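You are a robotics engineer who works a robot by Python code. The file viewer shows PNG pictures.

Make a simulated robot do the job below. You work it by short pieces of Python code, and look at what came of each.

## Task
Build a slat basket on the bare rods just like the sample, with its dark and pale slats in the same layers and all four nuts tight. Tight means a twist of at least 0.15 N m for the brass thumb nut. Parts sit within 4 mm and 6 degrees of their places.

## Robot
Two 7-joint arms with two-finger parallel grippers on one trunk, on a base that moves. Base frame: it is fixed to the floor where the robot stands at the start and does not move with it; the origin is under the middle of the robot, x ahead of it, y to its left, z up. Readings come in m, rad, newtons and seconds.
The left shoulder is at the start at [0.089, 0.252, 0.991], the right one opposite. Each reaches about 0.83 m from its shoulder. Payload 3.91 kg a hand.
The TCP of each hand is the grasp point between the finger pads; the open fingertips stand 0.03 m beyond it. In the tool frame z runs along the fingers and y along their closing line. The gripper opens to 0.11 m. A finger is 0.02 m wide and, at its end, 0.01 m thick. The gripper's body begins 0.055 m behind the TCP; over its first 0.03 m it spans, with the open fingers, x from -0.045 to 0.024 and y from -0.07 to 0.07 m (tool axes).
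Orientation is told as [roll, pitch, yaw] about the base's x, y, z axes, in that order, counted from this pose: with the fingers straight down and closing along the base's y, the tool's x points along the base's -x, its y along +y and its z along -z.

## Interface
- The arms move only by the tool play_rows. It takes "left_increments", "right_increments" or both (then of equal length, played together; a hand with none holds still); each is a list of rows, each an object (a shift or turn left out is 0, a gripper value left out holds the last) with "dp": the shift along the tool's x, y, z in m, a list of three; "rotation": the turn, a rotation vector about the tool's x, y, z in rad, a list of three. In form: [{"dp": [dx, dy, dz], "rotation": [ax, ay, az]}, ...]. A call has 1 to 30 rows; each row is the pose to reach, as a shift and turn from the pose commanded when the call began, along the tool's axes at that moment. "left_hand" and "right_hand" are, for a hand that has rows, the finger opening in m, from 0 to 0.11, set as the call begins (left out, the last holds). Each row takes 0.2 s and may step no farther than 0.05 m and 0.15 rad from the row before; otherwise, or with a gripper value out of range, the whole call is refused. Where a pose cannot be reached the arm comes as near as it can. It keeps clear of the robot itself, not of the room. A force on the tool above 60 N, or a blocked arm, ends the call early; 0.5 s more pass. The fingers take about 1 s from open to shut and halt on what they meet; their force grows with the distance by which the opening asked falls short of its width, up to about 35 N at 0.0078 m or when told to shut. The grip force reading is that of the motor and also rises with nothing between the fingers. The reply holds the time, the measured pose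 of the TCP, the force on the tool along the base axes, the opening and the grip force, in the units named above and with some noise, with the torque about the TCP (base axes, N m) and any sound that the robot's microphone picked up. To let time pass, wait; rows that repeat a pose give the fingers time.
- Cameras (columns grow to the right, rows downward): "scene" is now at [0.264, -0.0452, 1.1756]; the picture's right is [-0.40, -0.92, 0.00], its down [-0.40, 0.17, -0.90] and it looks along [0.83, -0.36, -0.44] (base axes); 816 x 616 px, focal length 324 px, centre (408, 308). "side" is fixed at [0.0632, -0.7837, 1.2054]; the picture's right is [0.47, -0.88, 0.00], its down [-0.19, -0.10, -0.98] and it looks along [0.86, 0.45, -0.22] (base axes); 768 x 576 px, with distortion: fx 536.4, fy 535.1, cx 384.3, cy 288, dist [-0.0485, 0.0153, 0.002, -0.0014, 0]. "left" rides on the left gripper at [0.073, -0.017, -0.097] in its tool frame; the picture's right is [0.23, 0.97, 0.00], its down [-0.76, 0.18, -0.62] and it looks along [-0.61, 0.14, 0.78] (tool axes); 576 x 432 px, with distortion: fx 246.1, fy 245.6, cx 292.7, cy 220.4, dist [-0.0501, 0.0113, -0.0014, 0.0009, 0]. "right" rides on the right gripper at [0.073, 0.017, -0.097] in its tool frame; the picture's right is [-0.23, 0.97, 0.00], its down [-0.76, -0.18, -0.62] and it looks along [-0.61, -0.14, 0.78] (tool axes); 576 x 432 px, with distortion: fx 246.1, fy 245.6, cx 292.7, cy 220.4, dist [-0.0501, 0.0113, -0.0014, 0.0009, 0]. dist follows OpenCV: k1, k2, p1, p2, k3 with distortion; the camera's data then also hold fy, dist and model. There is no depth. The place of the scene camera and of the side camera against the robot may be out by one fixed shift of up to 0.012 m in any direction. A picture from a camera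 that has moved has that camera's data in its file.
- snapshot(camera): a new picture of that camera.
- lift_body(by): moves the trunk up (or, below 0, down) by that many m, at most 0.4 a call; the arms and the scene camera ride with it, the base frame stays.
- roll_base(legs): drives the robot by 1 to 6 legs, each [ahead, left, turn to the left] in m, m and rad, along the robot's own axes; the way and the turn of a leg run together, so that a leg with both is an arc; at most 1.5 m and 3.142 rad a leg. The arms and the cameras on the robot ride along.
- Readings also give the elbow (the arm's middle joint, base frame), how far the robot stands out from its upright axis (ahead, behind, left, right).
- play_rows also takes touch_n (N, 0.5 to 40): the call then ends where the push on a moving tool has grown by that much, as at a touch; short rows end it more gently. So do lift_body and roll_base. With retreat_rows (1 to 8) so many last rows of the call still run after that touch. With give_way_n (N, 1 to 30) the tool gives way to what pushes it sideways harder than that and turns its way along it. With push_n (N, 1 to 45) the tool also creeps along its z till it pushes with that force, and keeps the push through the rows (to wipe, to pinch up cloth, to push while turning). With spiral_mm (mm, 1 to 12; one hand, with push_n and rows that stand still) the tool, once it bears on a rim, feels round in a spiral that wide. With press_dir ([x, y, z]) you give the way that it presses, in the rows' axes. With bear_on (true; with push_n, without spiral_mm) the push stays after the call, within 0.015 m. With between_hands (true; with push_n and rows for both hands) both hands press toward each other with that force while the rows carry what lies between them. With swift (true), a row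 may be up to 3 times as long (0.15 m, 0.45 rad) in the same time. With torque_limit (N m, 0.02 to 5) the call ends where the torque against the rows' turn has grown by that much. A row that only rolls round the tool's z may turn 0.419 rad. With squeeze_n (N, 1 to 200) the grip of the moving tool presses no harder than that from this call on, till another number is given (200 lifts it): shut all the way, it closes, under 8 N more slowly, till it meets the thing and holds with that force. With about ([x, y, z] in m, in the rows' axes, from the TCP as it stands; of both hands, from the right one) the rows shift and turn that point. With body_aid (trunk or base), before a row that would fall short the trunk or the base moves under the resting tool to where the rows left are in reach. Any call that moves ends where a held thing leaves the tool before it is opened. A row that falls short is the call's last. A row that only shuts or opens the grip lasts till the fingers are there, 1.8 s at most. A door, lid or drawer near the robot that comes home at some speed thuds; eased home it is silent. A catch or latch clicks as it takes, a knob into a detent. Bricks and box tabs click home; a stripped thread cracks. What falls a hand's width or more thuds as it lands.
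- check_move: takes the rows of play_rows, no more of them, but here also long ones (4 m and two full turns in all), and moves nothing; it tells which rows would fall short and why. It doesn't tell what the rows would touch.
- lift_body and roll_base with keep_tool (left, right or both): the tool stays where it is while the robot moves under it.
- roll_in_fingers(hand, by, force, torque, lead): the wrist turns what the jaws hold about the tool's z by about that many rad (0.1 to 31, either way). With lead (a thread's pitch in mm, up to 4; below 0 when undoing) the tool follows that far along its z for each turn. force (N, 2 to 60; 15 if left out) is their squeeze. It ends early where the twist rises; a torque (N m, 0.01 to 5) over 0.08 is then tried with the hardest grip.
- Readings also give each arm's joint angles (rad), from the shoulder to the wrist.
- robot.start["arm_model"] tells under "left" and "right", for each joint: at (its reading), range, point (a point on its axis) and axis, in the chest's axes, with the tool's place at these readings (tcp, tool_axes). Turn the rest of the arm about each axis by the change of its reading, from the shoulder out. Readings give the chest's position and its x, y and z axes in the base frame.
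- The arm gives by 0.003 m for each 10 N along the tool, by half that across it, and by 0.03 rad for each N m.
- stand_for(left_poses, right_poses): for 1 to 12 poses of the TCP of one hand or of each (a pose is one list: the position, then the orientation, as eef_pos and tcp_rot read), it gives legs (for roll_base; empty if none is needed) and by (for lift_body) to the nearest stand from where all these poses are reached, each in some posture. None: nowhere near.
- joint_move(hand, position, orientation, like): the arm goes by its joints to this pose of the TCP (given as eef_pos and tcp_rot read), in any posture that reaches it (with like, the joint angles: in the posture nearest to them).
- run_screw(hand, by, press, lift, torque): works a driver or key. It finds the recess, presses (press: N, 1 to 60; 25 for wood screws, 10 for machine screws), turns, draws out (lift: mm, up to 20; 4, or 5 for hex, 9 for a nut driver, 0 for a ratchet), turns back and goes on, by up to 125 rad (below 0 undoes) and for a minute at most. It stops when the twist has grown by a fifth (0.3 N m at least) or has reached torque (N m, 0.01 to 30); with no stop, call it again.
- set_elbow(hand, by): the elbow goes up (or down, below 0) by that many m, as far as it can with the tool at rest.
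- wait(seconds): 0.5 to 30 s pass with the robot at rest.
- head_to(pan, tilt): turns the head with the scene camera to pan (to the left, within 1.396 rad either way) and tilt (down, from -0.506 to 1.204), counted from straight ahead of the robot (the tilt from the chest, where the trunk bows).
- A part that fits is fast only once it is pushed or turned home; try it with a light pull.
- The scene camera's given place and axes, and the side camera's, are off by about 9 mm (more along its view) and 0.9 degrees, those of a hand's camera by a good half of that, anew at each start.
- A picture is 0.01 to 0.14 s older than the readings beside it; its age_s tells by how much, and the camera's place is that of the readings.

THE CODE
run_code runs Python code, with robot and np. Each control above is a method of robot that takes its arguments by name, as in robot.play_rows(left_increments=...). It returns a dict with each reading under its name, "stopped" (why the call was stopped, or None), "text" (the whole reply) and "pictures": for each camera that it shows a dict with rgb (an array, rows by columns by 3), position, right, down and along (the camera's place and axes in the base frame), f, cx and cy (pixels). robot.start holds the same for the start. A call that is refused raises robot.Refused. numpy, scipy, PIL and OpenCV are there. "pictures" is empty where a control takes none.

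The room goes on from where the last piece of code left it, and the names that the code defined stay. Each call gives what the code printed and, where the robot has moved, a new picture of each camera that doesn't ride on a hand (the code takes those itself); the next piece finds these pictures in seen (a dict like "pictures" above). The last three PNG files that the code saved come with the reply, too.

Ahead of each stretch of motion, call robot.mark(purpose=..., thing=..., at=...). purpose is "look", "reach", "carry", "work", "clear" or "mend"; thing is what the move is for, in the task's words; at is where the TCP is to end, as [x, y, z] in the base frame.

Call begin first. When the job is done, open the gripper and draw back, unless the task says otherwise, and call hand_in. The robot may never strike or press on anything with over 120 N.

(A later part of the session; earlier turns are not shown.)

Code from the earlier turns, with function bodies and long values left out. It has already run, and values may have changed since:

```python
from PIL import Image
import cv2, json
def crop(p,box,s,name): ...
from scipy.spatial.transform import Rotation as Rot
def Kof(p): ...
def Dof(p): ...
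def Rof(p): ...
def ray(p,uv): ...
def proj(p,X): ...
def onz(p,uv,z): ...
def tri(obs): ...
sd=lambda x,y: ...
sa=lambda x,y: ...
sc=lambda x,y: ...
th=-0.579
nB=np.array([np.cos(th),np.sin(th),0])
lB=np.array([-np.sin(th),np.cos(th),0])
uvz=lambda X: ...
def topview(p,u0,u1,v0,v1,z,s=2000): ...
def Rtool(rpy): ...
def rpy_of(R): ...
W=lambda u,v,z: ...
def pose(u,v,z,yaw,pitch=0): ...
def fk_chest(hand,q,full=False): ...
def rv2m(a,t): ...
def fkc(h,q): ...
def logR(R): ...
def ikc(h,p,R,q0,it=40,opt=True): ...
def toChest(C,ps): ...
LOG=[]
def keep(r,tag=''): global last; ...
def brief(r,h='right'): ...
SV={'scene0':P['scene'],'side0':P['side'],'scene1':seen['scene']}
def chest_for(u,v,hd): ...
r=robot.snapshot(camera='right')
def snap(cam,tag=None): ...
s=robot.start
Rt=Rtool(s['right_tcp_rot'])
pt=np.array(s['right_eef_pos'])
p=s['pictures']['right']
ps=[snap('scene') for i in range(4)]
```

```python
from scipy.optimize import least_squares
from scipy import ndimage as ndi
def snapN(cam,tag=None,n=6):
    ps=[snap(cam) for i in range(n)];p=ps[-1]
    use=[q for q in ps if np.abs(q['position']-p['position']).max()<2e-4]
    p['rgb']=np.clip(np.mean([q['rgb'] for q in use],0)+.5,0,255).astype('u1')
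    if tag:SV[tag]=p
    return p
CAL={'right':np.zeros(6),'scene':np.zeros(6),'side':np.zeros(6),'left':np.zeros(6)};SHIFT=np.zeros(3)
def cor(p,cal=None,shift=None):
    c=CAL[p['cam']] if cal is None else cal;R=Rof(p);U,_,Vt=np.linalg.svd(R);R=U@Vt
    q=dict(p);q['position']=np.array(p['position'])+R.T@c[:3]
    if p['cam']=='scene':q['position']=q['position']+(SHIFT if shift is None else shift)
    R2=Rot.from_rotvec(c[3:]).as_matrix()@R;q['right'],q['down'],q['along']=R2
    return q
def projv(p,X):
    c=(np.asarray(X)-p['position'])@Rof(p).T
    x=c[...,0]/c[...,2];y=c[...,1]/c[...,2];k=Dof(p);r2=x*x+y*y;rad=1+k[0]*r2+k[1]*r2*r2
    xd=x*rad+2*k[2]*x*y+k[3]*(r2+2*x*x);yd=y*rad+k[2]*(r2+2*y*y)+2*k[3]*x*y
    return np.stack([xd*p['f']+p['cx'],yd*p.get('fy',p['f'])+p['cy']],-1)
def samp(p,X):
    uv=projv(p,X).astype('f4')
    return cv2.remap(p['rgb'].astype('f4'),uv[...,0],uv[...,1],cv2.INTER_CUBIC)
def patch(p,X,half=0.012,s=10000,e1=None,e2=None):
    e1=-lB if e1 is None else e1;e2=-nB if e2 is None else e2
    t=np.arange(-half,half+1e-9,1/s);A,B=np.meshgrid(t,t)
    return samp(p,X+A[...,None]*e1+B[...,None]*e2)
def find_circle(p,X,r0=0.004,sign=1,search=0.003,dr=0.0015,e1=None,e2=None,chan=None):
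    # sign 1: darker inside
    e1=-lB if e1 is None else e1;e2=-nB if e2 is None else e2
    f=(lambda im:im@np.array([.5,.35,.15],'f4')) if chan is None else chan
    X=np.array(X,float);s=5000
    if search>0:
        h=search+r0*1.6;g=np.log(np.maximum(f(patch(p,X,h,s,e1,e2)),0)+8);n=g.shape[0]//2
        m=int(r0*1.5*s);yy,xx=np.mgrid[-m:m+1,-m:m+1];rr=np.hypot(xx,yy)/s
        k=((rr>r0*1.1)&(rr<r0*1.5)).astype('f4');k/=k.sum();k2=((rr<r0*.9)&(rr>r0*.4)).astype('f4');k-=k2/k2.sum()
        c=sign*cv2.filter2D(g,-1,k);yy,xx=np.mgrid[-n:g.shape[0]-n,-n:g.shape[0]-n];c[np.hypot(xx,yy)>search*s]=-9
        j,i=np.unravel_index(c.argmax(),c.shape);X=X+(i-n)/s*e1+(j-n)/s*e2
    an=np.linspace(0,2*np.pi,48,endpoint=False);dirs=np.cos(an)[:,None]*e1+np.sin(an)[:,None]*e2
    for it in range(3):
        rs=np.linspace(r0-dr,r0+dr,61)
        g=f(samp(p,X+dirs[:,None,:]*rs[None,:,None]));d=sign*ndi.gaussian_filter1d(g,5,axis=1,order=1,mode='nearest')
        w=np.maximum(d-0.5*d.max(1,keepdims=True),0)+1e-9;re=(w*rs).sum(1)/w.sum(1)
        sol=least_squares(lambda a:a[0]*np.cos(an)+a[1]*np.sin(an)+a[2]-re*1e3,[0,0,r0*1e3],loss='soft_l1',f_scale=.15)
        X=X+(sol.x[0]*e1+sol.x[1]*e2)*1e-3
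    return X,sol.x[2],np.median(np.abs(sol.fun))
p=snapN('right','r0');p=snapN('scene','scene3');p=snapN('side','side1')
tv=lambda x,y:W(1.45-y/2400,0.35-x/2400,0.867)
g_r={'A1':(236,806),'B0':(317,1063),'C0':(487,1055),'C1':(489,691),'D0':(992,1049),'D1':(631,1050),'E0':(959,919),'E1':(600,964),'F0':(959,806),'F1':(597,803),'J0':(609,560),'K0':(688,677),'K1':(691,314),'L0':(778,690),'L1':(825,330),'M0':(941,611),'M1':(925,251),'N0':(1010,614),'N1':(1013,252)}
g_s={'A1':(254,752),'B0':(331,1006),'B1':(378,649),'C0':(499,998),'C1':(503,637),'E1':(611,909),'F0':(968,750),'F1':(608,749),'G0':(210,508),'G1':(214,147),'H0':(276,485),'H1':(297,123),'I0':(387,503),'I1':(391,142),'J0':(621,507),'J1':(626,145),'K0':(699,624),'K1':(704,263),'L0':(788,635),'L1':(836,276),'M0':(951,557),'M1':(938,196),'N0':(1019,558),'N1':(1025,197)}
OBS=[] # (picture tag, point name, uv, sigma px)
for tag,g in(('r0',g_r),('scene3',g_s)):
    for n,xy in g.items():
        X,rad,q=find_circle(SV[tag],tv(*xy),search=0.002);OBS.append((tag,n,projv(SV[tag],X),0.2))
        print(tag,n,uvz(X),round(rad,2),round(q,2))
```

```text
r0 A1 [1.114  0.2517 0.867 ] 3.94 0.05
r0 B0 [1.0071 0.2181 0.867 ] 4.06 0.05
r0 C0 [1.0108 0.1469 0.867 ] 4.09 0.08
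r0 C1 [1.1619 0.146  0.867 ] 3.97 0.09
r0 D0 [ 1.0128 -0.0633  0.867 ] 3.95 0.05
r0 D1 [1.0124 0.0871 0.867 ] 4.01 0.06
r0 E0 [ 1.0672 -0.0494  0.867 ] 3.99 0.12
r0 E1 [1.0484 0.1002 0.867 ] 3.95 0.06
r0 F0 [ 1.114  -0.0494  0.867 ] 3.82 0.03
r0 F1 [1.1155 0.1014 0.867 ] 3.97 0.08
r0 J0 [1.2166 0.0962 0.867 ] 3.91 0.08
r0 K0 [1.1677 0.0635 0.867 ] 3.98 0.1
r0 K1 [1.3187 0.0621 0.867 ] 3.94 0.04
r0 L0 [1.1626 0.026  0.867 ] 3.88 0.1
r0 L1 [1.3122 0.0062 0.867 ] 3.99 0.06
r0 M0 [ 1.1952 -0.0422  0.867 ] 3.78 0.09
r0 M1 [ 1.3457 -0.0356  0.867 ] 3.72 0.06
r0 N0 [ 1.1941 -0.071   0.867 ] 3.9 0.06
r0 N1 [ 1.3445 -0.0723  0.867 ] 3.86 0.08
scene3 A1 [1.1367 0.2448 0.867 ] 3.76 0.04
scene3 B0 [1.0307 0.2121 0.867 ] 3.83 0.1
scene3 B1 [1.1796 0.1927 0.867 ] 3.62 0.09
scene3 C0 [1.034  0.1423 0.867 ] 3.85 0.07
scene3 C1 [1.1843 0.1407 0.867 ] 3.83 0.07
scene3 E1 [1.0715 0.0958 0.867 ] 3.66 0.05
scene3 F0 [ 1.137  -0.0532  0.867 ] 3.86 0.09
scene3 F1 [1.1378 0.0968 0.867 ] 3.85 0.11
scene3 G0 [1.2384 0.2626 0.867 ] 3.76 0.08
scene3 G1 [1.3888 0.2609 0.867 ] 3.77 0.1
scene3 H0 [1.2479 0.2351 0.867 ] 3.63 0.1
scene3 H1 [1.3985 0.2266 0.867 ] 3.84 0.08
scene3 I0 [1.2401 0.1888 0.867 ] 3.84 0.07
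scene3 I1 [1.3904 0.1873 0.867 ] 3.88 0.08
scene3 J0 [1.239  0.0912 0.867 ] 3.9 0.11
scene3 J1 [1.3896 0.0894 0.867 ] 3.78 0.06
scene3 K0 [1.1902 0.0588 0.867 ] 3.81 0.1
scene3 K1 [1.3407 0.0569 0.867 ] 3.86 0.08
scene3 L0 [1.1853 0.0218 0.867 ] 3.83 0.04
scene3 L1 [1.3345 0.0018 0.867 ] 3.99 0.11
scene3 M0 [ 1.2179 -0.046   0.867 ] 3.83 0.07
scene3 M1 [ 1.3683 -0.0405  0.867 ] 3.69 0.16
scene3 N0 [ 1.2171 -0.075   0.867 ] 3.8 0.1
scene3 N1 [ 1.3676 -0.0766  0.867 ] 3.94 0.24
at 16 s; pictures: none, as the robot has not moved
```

```python
from scipy.spatial.transform import Slerp
CMD={}
def meas(r,h='right'): return np.array(r[h+'_eef_pos'],float),Rtool(r[h+'_tcp_rot'])
CMD['right']=meas(last);CMD['left']=meas(last,'left')
Ry=lambda yaw:Rtool([0,0,th+yaw])   # tool down, yaw counted from the bench normal
def path(start,wps,v=0.04,w=0.12,rad=0.04,ease=True,nmin=1):
    """rounded polyline through poses; v,w: top step per row"""
    Ps=[start[0]]+[np.array(a[0],float) for a in wps];Rs=[start[1]]+[a[1] for a in wps]
    rv=[np.zeros(3)]
    for i in range(1,len(Rs)): rv.append(rv[-1]+Rot.from_matrix(Rs[i]@Rs[i-1].T).as_rotvec())
    Q=np.c_[np.array(Ps),np.array(rv)];pts=[Q[0]]
    for i in range(1,len(Q)-1):
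        a=Q[i-1]-Q[i];b=Q[i+1]-Q[i];la=np.linalg.norm(a[:3])+1e-9;lb=np.linalg.norm(b[:3])+1e-9
        r_=wps[i-1][2] if len(wps[i-1])>2 else rad
        A=Q[i]+a*min(.5,r_/la);B=Q[i]+b*min(.5,r_/lb)
        for t in np.linspace(0,1,15):pts.append((1-t)**2*A+2*t*(1-t)*Q[i]+t*t*B)
    pts.append(Q[-1]);pts=np.array(pts);d=np.diff(pts,axis=0)
    s=np.r_[0,np.cumsum(np.maximum(np.linalg.norm(d[:,:3],axis=1)/v,np.linalg.norm(d[:,3:],axis=1)/w)+1e-9)]
    L=s[-1]
    if ease and L>1.5:
        n=max(nmin,int(np.ceil(L+1.6)));sp=np.ones(n);sp[0]=.5;sp[-1]=.3;sp[-2]=min(sp[-2],.7)
        while sp.sum()<L: sp=np.insert(sp,1,1.)
        tt=np.cumsum(sp)/sp.sum()*L
    else:
        n=max(nmin,int(np.ceil(L)));tt=np.arange(1,n+1)/n*L
    out=[]
    for t in tt:
        q=np.array([np.interp(t,s,pts[:,k]) for k in range(6)]);out.append((q[:3],Rot.from_rotvec(q[3:]).as_matrix()@Rs[0]))
    out[-1]=(Ps[-1],Rs[-1]);return out
def rows_of(poses,h='right'):
    p0,Rc=CMD[h]
    return [{'dp':(Rc.T@(p-p0)).tolist(),'rotation':Rot.from_matrix(Rc.T@R).as_rotvec().tolist()} for p,R in poses]
TC=[]
def play(poses,h='right',grip=None,tag='',**kw):
    a={h+'_increments':rows_of(poses,h)}
    if grip is not None:a[h+'_hand']=float(grip)
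    r=keep(robot.play_rows(**a,**kw),tag)
    m=meas(r,h)
    if r['stopped'] or any(k in kw for k in('push_n','give_way_n')): CMD[h]=m
    else: CMD[h]=(np.array(poses[-1][0]),poses[-1][1])
    extra=[l for l in r['text'].split('\n') if l.split(':')[0] not in r or l.startswith('sound')]
    print('[%s] t=%.1f stop=%s uvz=%s err=%s rerr=%s F=%s M=%s w=%.4f g=%.1f'%(tag,r['clock'],r['stopped'],uvz(m[0]),(uvz(m[0]-poses[-1][0])*1e3).round(1),(Rot.from_matrix(m[1]@poses[-1][1].T).as_rotvec()*1e3).round(0),r[h+'_force'],r[h+'_moment'],r[h+'_gripper_width'],r[h+'_grasp_force']),extra if extra else '')
    return r
def go(wps,h='right',grip=None,v=0.04,w=0.12,rad=0.04,tag='',ease=True,nmin=1,**kw):
    return play(path(CMD[h],wps,v,w,rad,ease,nmin),h,grip,tag,**kw)
def chk(wps,h='right',**k):
    r=robot.check_move(**{h+'_increments':rows_of(path(CMD[h],wps,**k),h)});print(r['text'])
mark=lambda pur,thing,at:robot.mark(purpose=pur,thing=thing,at=[float(x) for x in at])
Cc=W(1.0863,0.1465,0.88)
wp=[(W(1.0863,0.1465,0.99),Ry(0))]
chk(wp)
mark('reach','dark slat',Cc)
r=go(wp,grip=0.04,tag='to C');print(r['text']);print(r['pictures'].keys())
p=snapN('right','r1');crop(p,(0,0,576,300),2.6,'a.png')
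```

```text
every row is in reach
[to C] t=17.3 stop=None uvz=[1.0872 0.1457 0.9913] err=[ 0.9 -0.8  1.3] rerr=[2. 6. 2.] F=[-0.4, -0.4, -0.4] M=[0.0, 0.01, 0.01] w=0.0397 g=0.1 
clock: 17.3
left_eef_pos: [1.0466, 0.2755, 1.1404]
left_tcp_rot: [-0.004, -0.001, -0.258]
left_force: [0.0, -0.2, -0.5]
left_moment: [0.0, 0.02, 0.04]
left_gripper_width: 0.11
left_grasp_force: 0.1
left_joint angles: [1.937, 1.557, -0.932, 2.377, -1.098, 1.977, -2.224]
left_elbow: [0.9178, 0.5198, 1.1951]
right_eef_pos: [0.9897, -0.4729, 0.9913]
right_tcp_rot: [-0.001, 0.006, -0.577]
right_force: [-0.4, -0.4, -0.4]
right_moment: [0.0, 0.01, 0.01]
right_gripper_width: 0.0397
right_grasp_force: 0.1
right_joint angles: [1.354, 1.211, -0.852, 2.11, 1.47, -1.798, 1.134]
right_elbow: [0.7209, -0.6045, 1.116]
right joints allow a turn about the tool's z of: [1.92, -4.014]
trunk travel left (down, up): [-0.437, 0.077]
robot x, y, heading: [0.6895, -0.0225, -0.255]
stands out: [0.458, 0.28, 0.653, 0.632]
chest position: [0.7222, -0.0336, 1.185]
chest axes: [[0.8939, -0.2345, -0.3821], [0.2538, 0.9673, 0.0], [0.3696, -0.097, 0.9241]]
head pan, tilt: [-0.452, 1.0]
dict_keys([])
at 17 s; pictures: scene, side, a.png
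```

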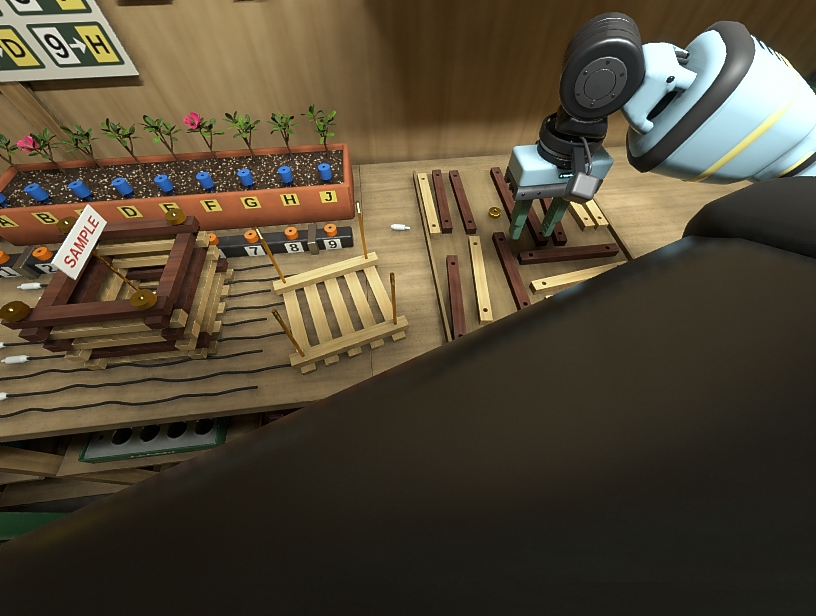

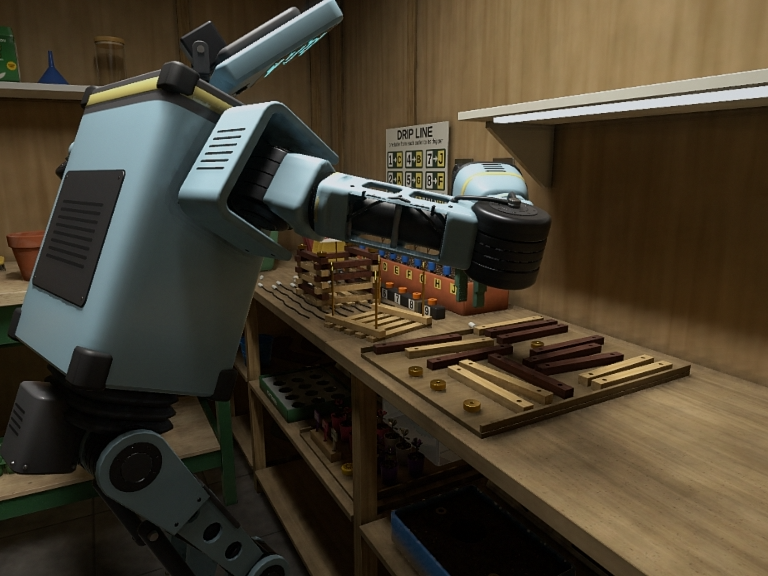

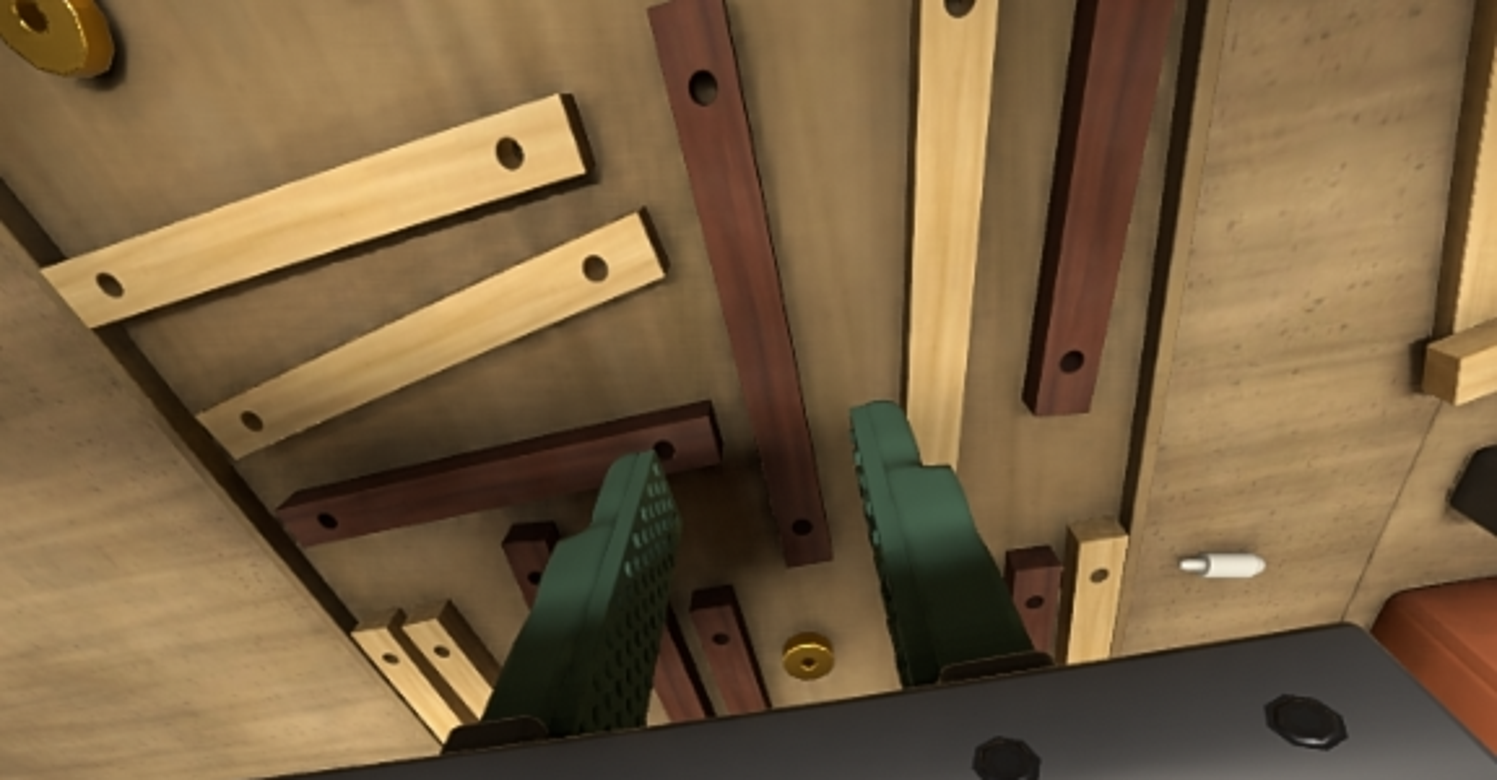

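```python
PT={}
for tag,n,uv,s in OBS:
    if tag=='r0':PT[n]=onz(SV[tag],uv,0.868)
for tag,n,uv,s in OBS:
    if n not in PT:PT[n]=onz(SV[tag],uv,0.868)+W(-0.0225,0.0050,0)
def add_holes(tag,names,search=0.003,sig=0.2,verbose=True):
    p=cor(SV[tag])
    for n in names:
        X,rad,q=find_circle(p,PT[n],search=search)
        ok=abs(rad-4)<0.4 and q<0.2
        if verbose:print(tag,n,(uvz(X-PT[n])*1e3).round(1),round(rad,2),round(q,2),'' if ok else 'REJECT')
        if ok:
            OBS[:]=[o for o in OBS if not(o[0]==tag and o[1]==n)];OBS.append((tag,n,projv(p,X),sig))
add_holes('r1',['A1','C0','C1','D0','D1','E0','E1','F0','G0','H0','J0','M0','N0'],0.004)
# rods picked by eye
b3=lambda x,y:(240+x/6-.42,185+y/6-.42)
sa=lambda x,y:(270+x/6-.42,210+y/6-.42)
for n,a,b in[('bNL',b3(379,1024),sa(377,629)),('bNR',b3(933,832),sa(637,709)),('bFL',b3(268,583),sa(657,564)),('bFR',b3(758,436),sa(917,631)),
             ('tNL',b3(205,756),sa(371,312)),('tNR',b3(911,533),sa(634,366)),('tFL',b3(97,259),sa(655,270)),('tFR',b3(707,103),sa(922,311))]:
    OBS.append(('scene3',n,np.array(a),0.5));OBS.append(('side0',n,np.array(b),0.6));PT[n]=tri([(SV['scene3'],a),(SV['side0'],b)])[0]
sdd=lambda x,y:(340+x/4-.38,290+y/4-.38)
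for n,xy in {'A0':(172,209),'A1':(446,183),'B0':(305,233),'B1':(572,197),'C0':(394,276),'C1':(651,225),'D0':(716,443),'D1':(476,317),'E0':(795,402),'E1':(523,293),'F0':(879,379),'F1':(636,268),'G0':(573,147),'G1':(789,107),'H0':(618,158),'I0':(666,182),'J0':(802,237),'J1':(1015,190),'K0':(777,273),'K1':(1004,219),'L0':(829,300),'L1':(1089,257),'M0':(1004,335),'M1':(1211,270),'N0':(1057,359),'N1':(1283,295)}.items():
    OBS.append(('side0',n,np.array(sdd(*xy)),0.4))
PT['A0']=PT['A1']+W(-0.149,0.018,0)
EXTRA=[]
def BA(verbose=True):
    global SHIFT,LH
    names=sorted({o[1] for o in OBS});cams=['right','scene','side'];idx={n:i for i,n in enumerate(names)}
    tags=sorted({o[0] for o in OBS});G={t:[o for o in OBS if o[0]==t] for t in tags}
    GI={t:(np.array([idx[o[1]] for o in G[t]]),np.array([o[2] for o in G[t]]),np.array([o[3] for o in G[t]])) for t in tags}
    holes=[n for n in names if len(n)==2 and n[1] in'01'];hi=[idx[n] for n in holes]
    pairs=[(idx[n],idx[n[0]+'1']) for n in holes if n[1]=='0' and n[0]+'1' in idx]
    x0=np.r_[np.concatenate([CAL[c] for c in cams]),0.15,np.array([PT[n] for n in names]).ravel(),np.zeros(6*len(tags))]
    def unpack(x):return {c:x[6*i:6*i+6] for i,c in enumerate(cams)},x[18],x[19:19+3*len(names)].reshape(-1,3),x[19+3*len(names):].reshape(-1,6)
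    def f(x,detail=False):
        cal,L,X,dv=unpack(x);out=[];det={}
        for k,t in enumerate(tags):
            i,uv,s=GI[t];e=projv(cor(SV[t],cal[SV[t]['cam']]+dv[k]),X[i])-uv;det[t]=e;out.append((e/s[:,None]).ravel())
        if detail:return det
        out+=[cal['right'][:3]/.003,cal['right'][3:]/.006,cal['scene'][:3]/.012,cal['scene'][3:]/.012,cal['side'][:3]/.012,cal['side'][3:]/.012,[(L-.15)/.0003],(dv[:,:3]/.0001).ravel(),(dv[:,3:]/.0004).ravel()]
        out.append((X[hi,2]-X[hi,2].mean())/1e-4);out.append([(np.linalg.norm(X[a]-X[b])-L)/5e-5 for a,b in pairs])
        rod=['NL','NR','FR','FL']
        if 'bNL' in idx:
            B=X[[idx['b'+k] for k in rod]];T=X[[idx['t'+k] for k in rod]]
            out+=[((T-B)[:,:2]/1e-4).ravel(),(B[:,2]-B[:,2].mean())/1e-4,(T[:,2]-T[:,2].mean())/1e-4,(np.linalg.norm(B-np.roll(B,1,0),axis=1)-L)/5e-5,(np.linalg.norm(B[:2]-B[2:],axis=1)-L*2**.5)/5e-5]
        for fn in EXTRA:out.append(fn(cal,{n:X[i] for n,i in idx.items()}))
        return np.concatenate([np.ravel(o) for o in out])
    sol=least_squares(f,x0,loss='soft_l1',f_scale=2,x_scale=1e-3,max_nfev=40)
    cal,L,X,dv=unpack(sol.x);CAL.update(cal);LH=L
    for n in names:PT[n]=X[idx[n]].copy()
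    if verbose:
        cov=np.linalg.inv(sol.jac.T@sol.jac);sg=np.sqrt(np.diag(cov))
        for i,c in enumerate(cams):print(c,(cal[c]*1e3).round(1),'+-',(sg[6*i:6*i+6]*1e3).round(1))
        print('L',L,'z top',X[hi,2].mean(),'+-',sg[19+3*hi[0]:22+3*hi[0]]*1e3)
        print({t:round(float(np.sqrt((e**2).mean())),2) for t,e in f(sol.x,True).items()})
    return sol
sol=BA()
for n in sorted(PT):
    if n[0] in'btC':print(n,uvz(PT[n]))
```

```text
r1 A1 [-0.9 -1.6  0. ] 4.07 0.04 
r1 C0 [-0.7 -0.9  0. ] 4.1 0.04 
r1 C1 [-1.1 -1.2  0. ] 4.08 0.05 
r1 D0 [-0.6  1.   0. ] 3.91 0.03 
r1 D1 [-0.7 -0.6  0. ] 4.05 0.04 
r1 E0 [-1.   0.6  0. ] 3.97 0.08 
r1 E1 [-0.9 -1.   0. ] 4.05 0.06 
r1 F0 [-1.4  0.7  0. ] 3.86 0.06 
r1 G0 [-0.1 -0.2  0. ] 3.9 0.04 
r1 H0 [-0.2 -0.5  0. ] 3.94 0.08 
r1 J0 [-1.5 -1.1  0. ] 3.84 0.05 
r1 M0 [-1.8  0.5  0. ] 3.84 0.09 
r1 N0 [-1.8  0.8  0. ] 3.78 0.08 
right [0.1 0.7 1.1 0.6 5.  8.3] +- [2.8 2.9 2.9 1.4 1.5 2. ]
scene [  1.3  17.9 -15.3   4.    0.5   4.8] +- [3.  3.  3.1 1.3 1.7 2.2]
side [-1.4 -3.4 -2.7  4.2  6.3 -0.4] +- [3.8 3.3 3.3 1.6 2.6 1.5]
L 0.15011634534244073 z top 0.8678217564231672 +- [3.523  3.5413 2.9402]
{'r0': 0.06, 'r1': 0.04, 'scene3': 0.12, 'side0': 0.43}
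C0 [1.011  0.1436 0.8678]
C1 [1.1611 0.1429 0.8678]
bFL [1.1053 0.5486 0.8699]
bFR [1.1438 0.4035 0.8699]
bNL [0.9602 0.51   0.8699]
bNR [0.9987 0.365  0.8699]
tFL [1.1053 0.5486 0.9968]
tFR [1.1438 0.4035 0.9968]
tNL [0.9602 0.51   0.9968]
tNR [0.9987 0.365  0.9968]
at 17 s; pictures: none, as the robot has not moved
```

```python
def zoom(p,c,h,s):
    im=p['rgb'];x0,y0=int(c[0]-h),int(c[1]-h)
    a=cv2.warpAffine(im,np.array([[s,0,-x0*s],[0,s,-y0*s]],float),(int(2*h*s),int(2*h*s)),flags=cv2.INTER_CUBIC)
    return a,(x0,y0)
tiles=[]
for tag,c in(('r0',(192,205)),('r0',(410,160)),('r1',(246,194)),('r1',(340,175))):
    a,o=zoom(SV[tag],c,30,10);a=(255*(a/255.)**0.7).astype('u1');print(tag,o);tiles.append(a)
Image.fromarray(np.vstack([np.hstack(tiles[:2]),np.hstack(tiles[2:])])).save('a.png')
```

```text
r0 (162, 175)
r0 (380, 130)
r1 (216, 164)
r1 (310, 145)
at 17 s; pictures: a.png
```

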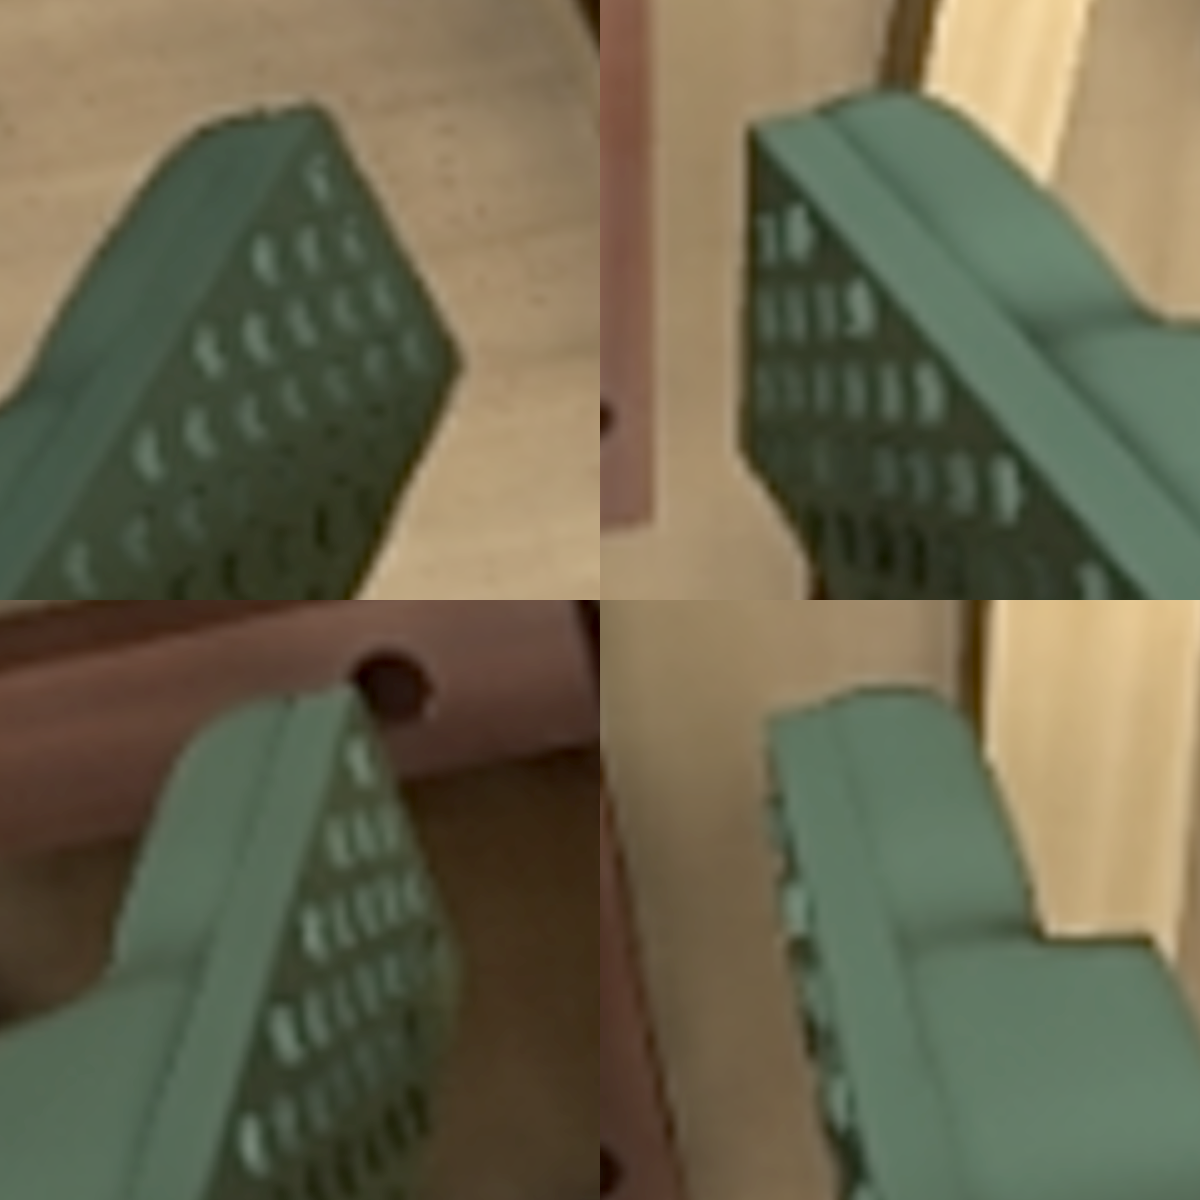

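```python
# nominal camera-in-tool from readings
TCs=[]
def note_tc(r,p):
    pt,Rt=meas(r);R=Rof(p);TCs.append((Rt.T@(p['position']-pt),R@Rt))
note_tc(robot.start,robot.start['pictures']['right']);note_tc(LOG[-2][1],SV['r0']);note_tc(LOG[-3][1],SV['r0']);note_tc(LOG[-1][1],SV['r1'])
def tc():
    return np.mean([t[0] for t in TCs],0),Rot.from_matrix([t[1] for t in TCs]).mean().as_matrix()
print(np.array([t[0] for t in TCs]),tc())
def toolcam():
    t,R=tc();p=dict(SV['r0']);p['position']=t;p['right'],p['down'],p['along']=R;return p
def tool_of(p):
    t,R=tc();U,_,Vt=np.linalg.svd(Rof(p));Rt=(U@Vt).T@R;return p['position']-Rt@t,Rt
FO=[(.1101,-1,1,(162+32.3,175+10.3)),(.1101,-1,-1,(162+46.5,175+36.0)),(.1101,1,1,(380+15.0,130+12.5)),(.1101,1,-1,(380+14.0,130+45.3)),
    (.0398,-1,1,(216+35.0,164+8.5)),(.0398,-1,-1,(216+46.5,164+35.5)),(.0398,1,1,(310+16.5,145+12.0))]
def ff(x):
    c=CAL['right'].copy();c[:3]=x[:3];p=cor(toolcam(),c)
    return np.concatenate([projv(p,np.array([sx*x[3],sy*(w/2+x[4]),0.03]))-uv for w,sy,sx,uv in FO])
s=least_squares(ff,[0,0,0,.01,0],x_scale=1e-3);print(s.x*1e3,s.fun.round(1),np.sqrt(np.diag(np.linalg.inv(s.jac.T@s.jac)))*.3e3)
c=CAL['right'].copy();c[:3]=s.x[:3];print(cor(toolcam(),c)['position'])
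s=least_squares(lambda x:ff(np.r_[x,0]),[0,0,0,.01],x_scale=1e-3);print(s.x*1e3,s.fun.round(1))
c=CAL['right'].copy();c[:3]=s.x[:3];print(cor(toolcam(),c)['position'])
```

```text
[[ 0.075   0.0167 -0.0963]
 [ 0.0747  0.0165 -0.0979]
 [ 0.0727  0.0178 -0.0972]
 [ 0.0754  0.017  -0.0949]] (array([ 0.0744,  0.017 , -0.0966]), array([[-0.2268,  0.9739,  0.0007],
       [-0.7617, -0.177 , -0.6233],
       [-0.6069, -0.1419,  0.782 ]]))
[1.54   3.5561 8.3374 9.4858 0.885 ] [-0.1 -0.7 -0.3 -0.5 -0.1  0.6  0.1  0.1  0.8 -0.1 -0.5  0.7  0.1 -0.2] [0.0648 0.1101 0.5211 0.0802 0.1667]
[ 0.0663  0.0167 -0.0923]
[ 1.5838  3.1237 10.8827  9.3138] [-0.5 -0.6 -0.7 -0.4  0.   0.5  0.3  0.1  1.5 -0.3  0.2  0.6 -0.9  0.1]
[ 0.0651  0.0164 -0.09  ]
at 17 s; pictures: none, as the robot has not moved
```

```python
FP=[0.0095,0.0007]
def fing(cal,X):
    p=cor(toolcam(),cal['right'])
    def g(a):return np.concatenate([projv(p,np.array([sx*a[0],sy*(w/2+a[1]),0.03]))-uv for w,sy,sx,uv in FO])/0.4
    a=np.array(FP);r0_=g(a);J=np.array([(g(a+d)-r0_)/1e-4 for d in np.eye(2)*1e-4]).T
    J=np.vstack([J,np.eye(2)/0.0006]);r0_=np.r_[r0_,0,0]
    da=np.linalg.lstsq(J,-r0_,rcond=None)[0];fing.a=a+da
    return r0_+J@da
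EXTRA[:]=[fing]
sol=BA();print(fing.a,cor(toolcam())['position'],fing(CAL,None).round(1))
for n in sorted(PT):
    if n[0] in'btC':print(n,uvz(PT[n]))
```

```text
right [1.6 3.6 8.2 0.  6.1 6.2] +- [0.2 0.2 0.7 1.3 1.2 1.4]
scene [-0.4 13.8 -8.3  4.2 -0.7  2.8] +- [1.  0.9 1.2 1.3 1.5 1.6]
side [ 2.4 -0.2  1.5  4.1  4.1 -1. ] +- [2.2 1.8 1.8 1.6 2.1 1.4]
L 0.15012099013016544 z top 0.8638903329988957 +- [2.0474 2.0695 0.7457]
{'r0': 0.06, 'r1': 0.04, 'scene3': 0.12, 'side0': 0.43}
[0.0095 0.0009] [ 0.0663  0.0168 -0.0924] [-0.1 -1.  -0.5 -0.7 -0.5  1.   0.3 -0.2  1.9  0.  -1.2  2.1  0.3 -0.5 -0.   0.4]
C0 [1.0178 0.1436 0.8639]
C1 [1.1679 0.1426 0.8639]
bFL [1.1131 0.5485 0.866 ]
bFR [1.1513 0.4033 0.866 ]
bNL [0.9679 0.5103 0.866 ]
bNR [1.0061 0.3651 0.866 ]
tFL [1.1131 0.5485 0.9929]
tFR [1.1512 0.4033 0.9929]
tNL [0.9679 0.5103 0.9929]
tNR [1.0061 0.3651 0.9929]
at 17 s; pictures: none, as the robot has not moved
```

```python
SV['scene4']=snapN('scene')
def overlay(p,c,h,s,lines=(),pts=(),gam=0.8):
    a,o=zoom(p,c,h,s);a=(255*(a/255.)**gam).astype('u1').copy()
    for L,col in lines:
        uv=(projv(p,np.array(L))-o)*s
        cv2.polylines(a,[(uv*16).astype('i4')],False,col,1,cv2.LINE_AA,4)
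    for X,col in pts:
        uv=(projv(p,np.array(X))-o)*s;cv2.drawMarker(a,(int(round(uv[0])),int(round(uv[1]))),col,cv2.MARKER_CROSS,12,1)
    return a,o
tiles=[]
POSE={'scene2':meas(LOG[2][1]),'scene4':tool_of(SV['r1']),'scene0':meas(robot.start,'left'),'scene1':meas(LOG[0][1])}
for tag,h in(('scene2',110),('scene4',55),('scene0',140),('scene1',120)):
    p=cor(SV[tag]);t,R=POSE[tag];T=lambda x:t+R@np.array(x);sy=-1 if tag=='scene0' else 1
    a,o=overlay(p,projv(p,T([0.03,0,-0.07])),h,350/h,[([T([.075,0,.03]),T([.075,0,-.094])],(255,255,0)),([T([-.075,0,.03]),T([-.075,0,-.094])],(0,255,255))],[(T([0.066,0.017*sy,-.092]),(255,0,0)),(T([0,0,.03]),(255,0,0))]);tiles.append(a[:700,:700]);print(tag,o,350/h,R.T@(p['position']-t))
Image.fromarray(np.vstack([np.hstack(tiles[:2]),np.hstack(tiles[2:])])).save('a.png')
```

```text
scene2 (613, 263) 3.1818181818181817 [ 0.2642  0.3317 -0.2671]
scene4 (506, 135) 6.363636363636363 [ 0.3425  0.2324 -0.3288]
scene0 (50, 76) 2.5 [ 0.2385 -0.0365 -0.1029]
scene1 (564, 147) 2.9166666666666665 [ 0.1608  0.2832 -0.1497]
at 17 s; pictures: a.png
```

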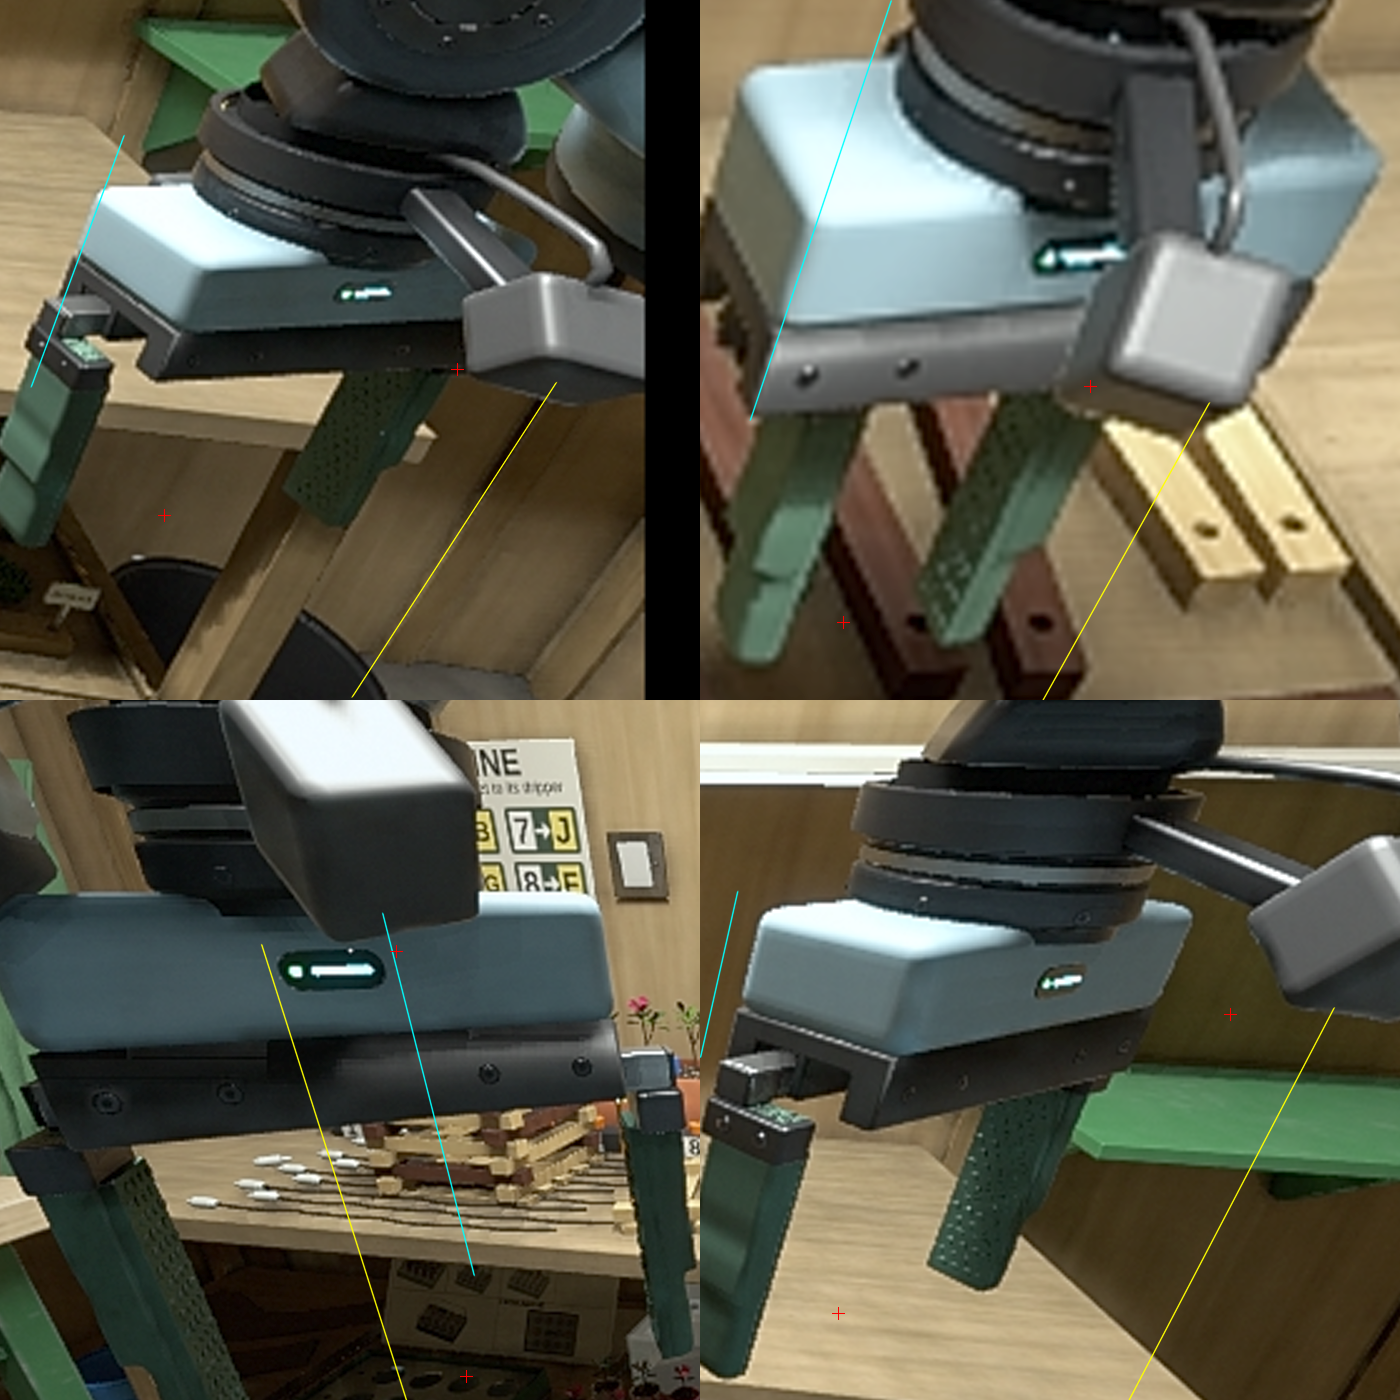

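```python
def sync(p=None,show=True):
    p=snap('right') if p is None else p
    t,R=tool_of(p);c=CMD['right']
    if show:print('  actual-cmd: uvz mm',(uvz(t-c[0])*1e3).round(1),'rot mrad',(uvz(Rot.from_matrix(R@c[1].T).as_rotvec())*1e3).round(1))
    CMD['right']=(t,R);return t,R
def slat(n):
    a,b=PT[n+'0'],PT[n+'1'];d=uvz(b-a);return (a+b)/2,np.arctan2(d[1],d[0])
sync(SV['r1'])
c,yw=slat('C');print(uvz(c),yw)
ZT=c[2];tg=np.r_[c[:2],ZT+0.019]
r=go([(tg+[0,0,0.04],Ry(yw)),(tg,Ry(yw))],v=0.03,tag='down C')
p=snapN('right','r2');note_tc(r,p);sync(p)
crop(p,(100,0,476,300),3.5,'a.png')
add_holes('r2',['C1','A1','E1','F1','F0'],0.003)
```

```text
actual-cmd: uvz mm [ 0.  -1.  -0.3] rot mrad [-1.5  4.4  0.5]
[1.0928 0.1431 0.8639] -0.006450005459999296
[down C] t=18.8 stop=None uvz=[1.0927 0.1434 0.8847] err=[-0.1  0.3  1.8] rerr=[ 3. -7.  1.] F=[0.0, 0.0, -0.1] M=[-0.03, -0.02, -0.02] w=0.0397 g=0.1 
  actual-cmd: uvz mm [-0.7  1.   1.7] rot mrad [ 5.6 -3.3  0.1]
r2 C1 [ 0.7 -2.2  0. ] 4.27 0.31 REJECT
r2 A1 [1.3 1.9 0. ] 4.09 0.04 
r2 E1 [ 0.5 -0.2  0. ] 4.15 0.03 
r2 F1 [-3.  -2.5  0. ] 4.02 0.33 REJECT
r2 F0 [ 1.2 -1.8  0. ] 3.99 0.07
at 19 s; pictures: scene, side, a.png
```

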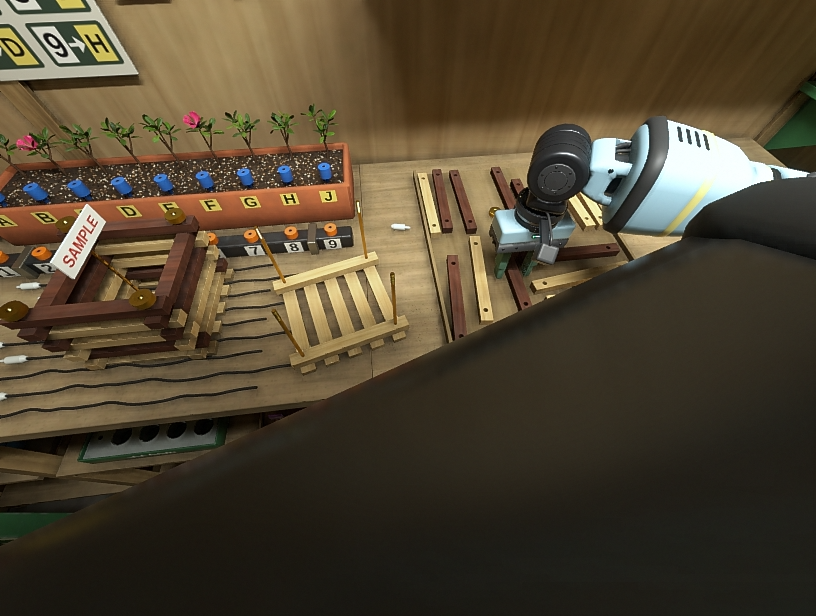

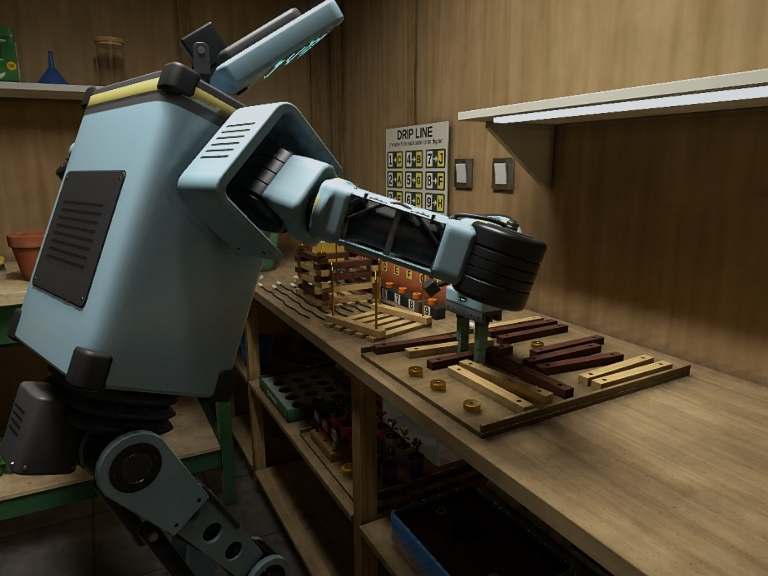

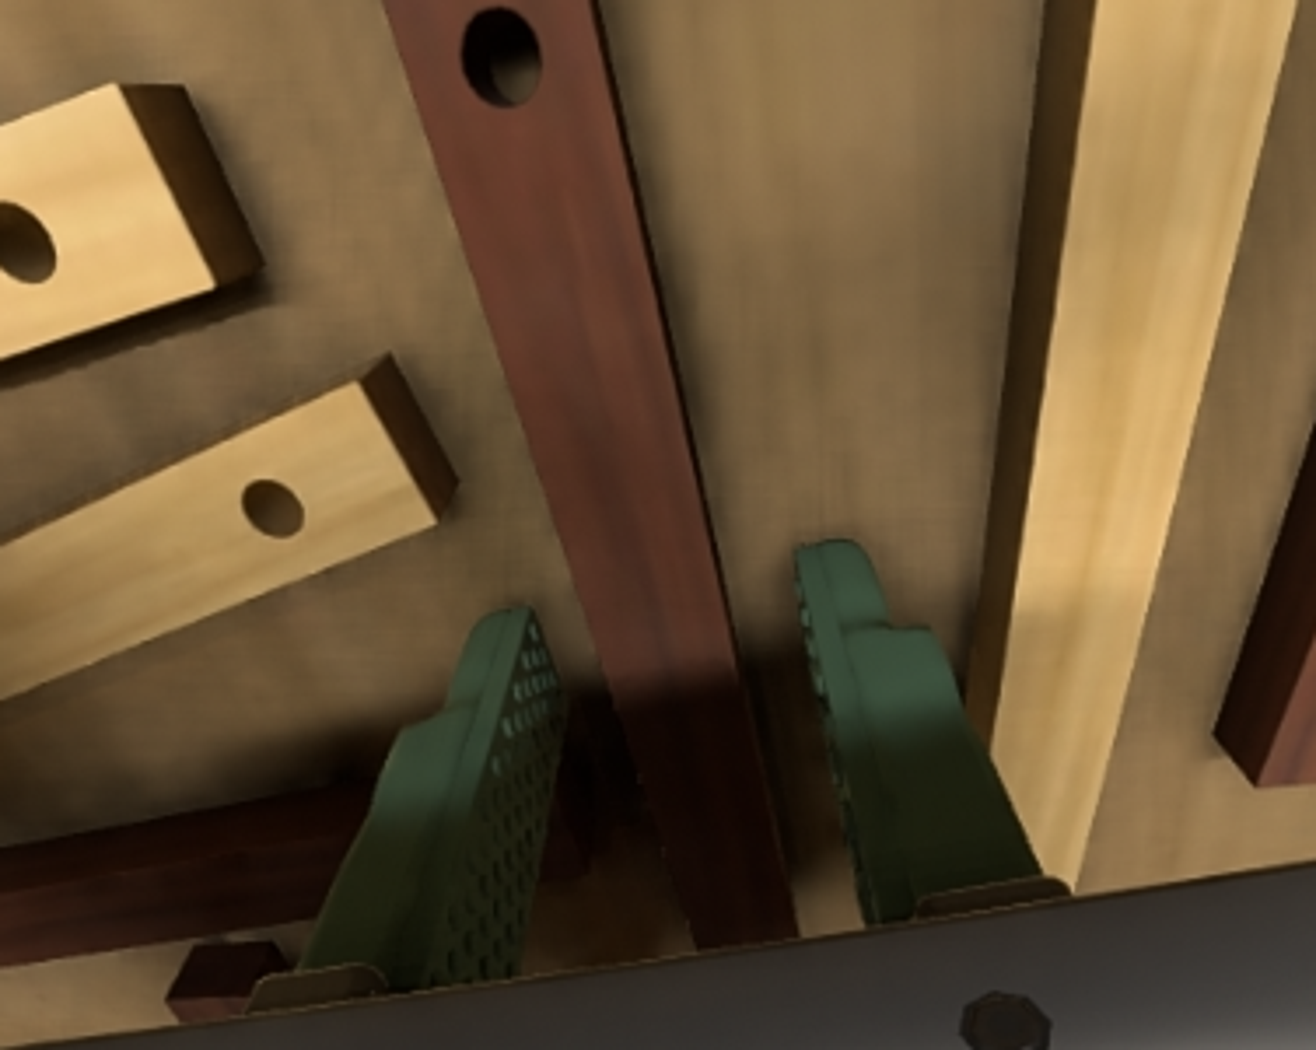

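```python
add_holes('r2',['C0','D1'],0.003)
sol=BA();print(fing.a,cor(toolcam())['position'],fing(CAL,None).round(1))
print(sol.x[-6*5:].reshape(-1,6)*1e3, sorted({o[0] for o in OBS}))
for n in sorted(PT):
    if n[0] in'bC':print(n,uvz(PT[n]))
```

```text
r2 C0 [-0.1  0.4  0. ] 4.14 0.04 
r2 D1 [-0.1 -0.4  0. ] 4.15 0.02 
right [1.3 3.7 8.3 0.6 4.6 6.3] +- [0.2 0.2 0.7 1.  1.2 1.3]
scene [ 0.5 13.  -7.4  4.2 -0.2  3.3] +- [1.  0.9 1.2 1.3 1.6 1.6]
side [ 3.7 -1.   5.1  4.   5.  -0.9] +- [2.2 1.8 1.7 1.6 2.2 1.4]
L 0.1495315727992723 z top 0.865291704803773 +- [2.0083 2.0336 0.6991]
{'r0': 0.06, 'r1': 0.14, 'r2': 0.15, 'scene3': 0.13, 'side0': 0.43}
[0.0095 0.0009] [ 0.0664  0.0166 -0.0924] [-0.1 -1.  -0.5 -0.7 -0.5  1.   0.2 -0.2  1.9  0.  -1.2  2.1  0.5 -0.5 -0.   0.4]
[[ 0.1026 -0.0462  0.0022 -0.3023 -0.6021 -0.2921]
 [ 0.0538  0.1725 -0.2532  0.4572  0.0566  0.3227]
 [-0.2104 -0.094   0.241  -0.1251  0.4905  0.0803]
 [ 0.      0.0008 -0.0005  0.0046 -0.0003  0.0037]
 [ 0.0003 -0.0001  0.0003  0.0043  0.0054 -0.001 ]] ['r0', 'r1', 'r2', 'scene3', 'side0']
C0 [1.0179 0.1437 0.8653]
C1 [1.1674 0.1428 0.8653]
bFL [1.1125 0.5471 0.8674]
bFR [1.1507 0.4025 0.8674]
bNL [0.968  0.5089 0.8674]
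bNR [1.0061 0.3643 0.8674]
at 19 s; pictures: none, as the robot has not moved
```

```python
def hold(n=1,grip=None,tag='hold',h='right',**kw): return play([CMD[h]]*n,h,grip,tag,**kw)
r=hold(1,grip=0.0,tag='close')
p=snapN('right','h1a');sync(p)
SIDES={'R':('NR','FR'),'L':('NL','FL'),'N':('NR','NL'),'F':('FR','FL')}  # first rod lies under the hand camera
def side(s):
    a,b=[PT['t'+k] for k in SIDES[s]];d=uvz(b-a);return (a+b)/2,np.arctan2(d[1],d[0])
c,yw=side('R');print(uvz(c),yw)
t0,R_=CMD['right'];hv=np.r_[c[:2],1.048]+Ry(yw)@[0,-0.03,0]
wp=[(t0+[0,0,0.10],R_,0.07),(hv+W(0,-0.10,0.005),Ry(yw*.7),0.07),(hv,Ry(yw))]
chk(wp)
mark('carry','dark slat, layer 1, onto the right rods',np.r_[c[:2],0.902])
r=go(wp,tag='carry C');print(r['text'])
p=snapN('right','r3');note_tc(r,p);sync(p)
crop(p,(0,0,576,300),2.6,'a.png')
```

```text
[close] t=19.6 stop=None uvz=[1.0927 0.1433 0.8847] err=[ 0.5 -0.8  0.1] rerr=[-2.  0. -1.] F=[-0.1, 0.7, 0.5] M=[0.01, 0.0, -0.01] w=0.0187 g=34.8 
  actual-cmd: uvz mm [-0.  -0.   0.1] rot mrad [-0.1  0.3 -0.3]
[1.0784 0.3834 0.9939] 0.2578792430752012
every row is in reach
[carry C] t=22.2 stop=None uvz=[1.0869 0.355  1.0455] err=[ 0.9  0.6 -2.5] rerr=[-5.  1.  3.] F=[0.0, 0.2, -0.7] M=[0.0, -0.01, -0.01] w=0.0187 g=35.1 
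clock: 22.2
left_eef_pos: [1.0465, 0.2755, 1.1404]
left_tcp_rot: [-0.004, -0.001, -0.258]
left_force: [0.2, 0.1, 0.0]
left_moment: [-0.02, 0.0, 0.03]
left_gripper_width: 0.11
left_grasp_force: 0.0
left_joint angles: [1.937, 1.557, -0.934, 2.377, -1.1, 1.977, -2.224]
left_elbow: [0.9117, 0.5224, 1.1958]
right_eef_pos: [1.104, -0.2976, 1.0455]
right_tcp_rot: [-0.005, -0.001, -0.318]
right_force: [0.0, 0.2, -0.7]
right_moment: [0.0, -0.01, -0.01]
right_gripper_width: 0.0187
right_grasp_force: 35.1
right_joint angles: [1.913, 0.642, -1.332, 1.854, 1.59, -1.787, 1.271]
right_elbow: [0.9043, -0.525, 1.1726]
right joints allow a turn about the tool's z of: [1.745, -4.189]
trunk travel left (down, up): [-0.437, 0.077]
robot x, y, heading: [0.6895, -0.0225, -0.255]
stands out: [0.518, 0.28, 0.653, 0.498]
chest position: [0.723, -0.0323, 1.1849]
chest axes: [[0.8941, -0.2346, -0.3816], [0.2538, 0.9673, 0.0001], [0.369, -0.0969, 0.9243]]
head pan, tilt: [-0.452, 1.0]
  actual-cmd: uvz mm [ 0.1  0.9 -1. ] rot mrad [-4.1 -2.1  2.5]
at 22 s; pictures: scene, side, a.png
```

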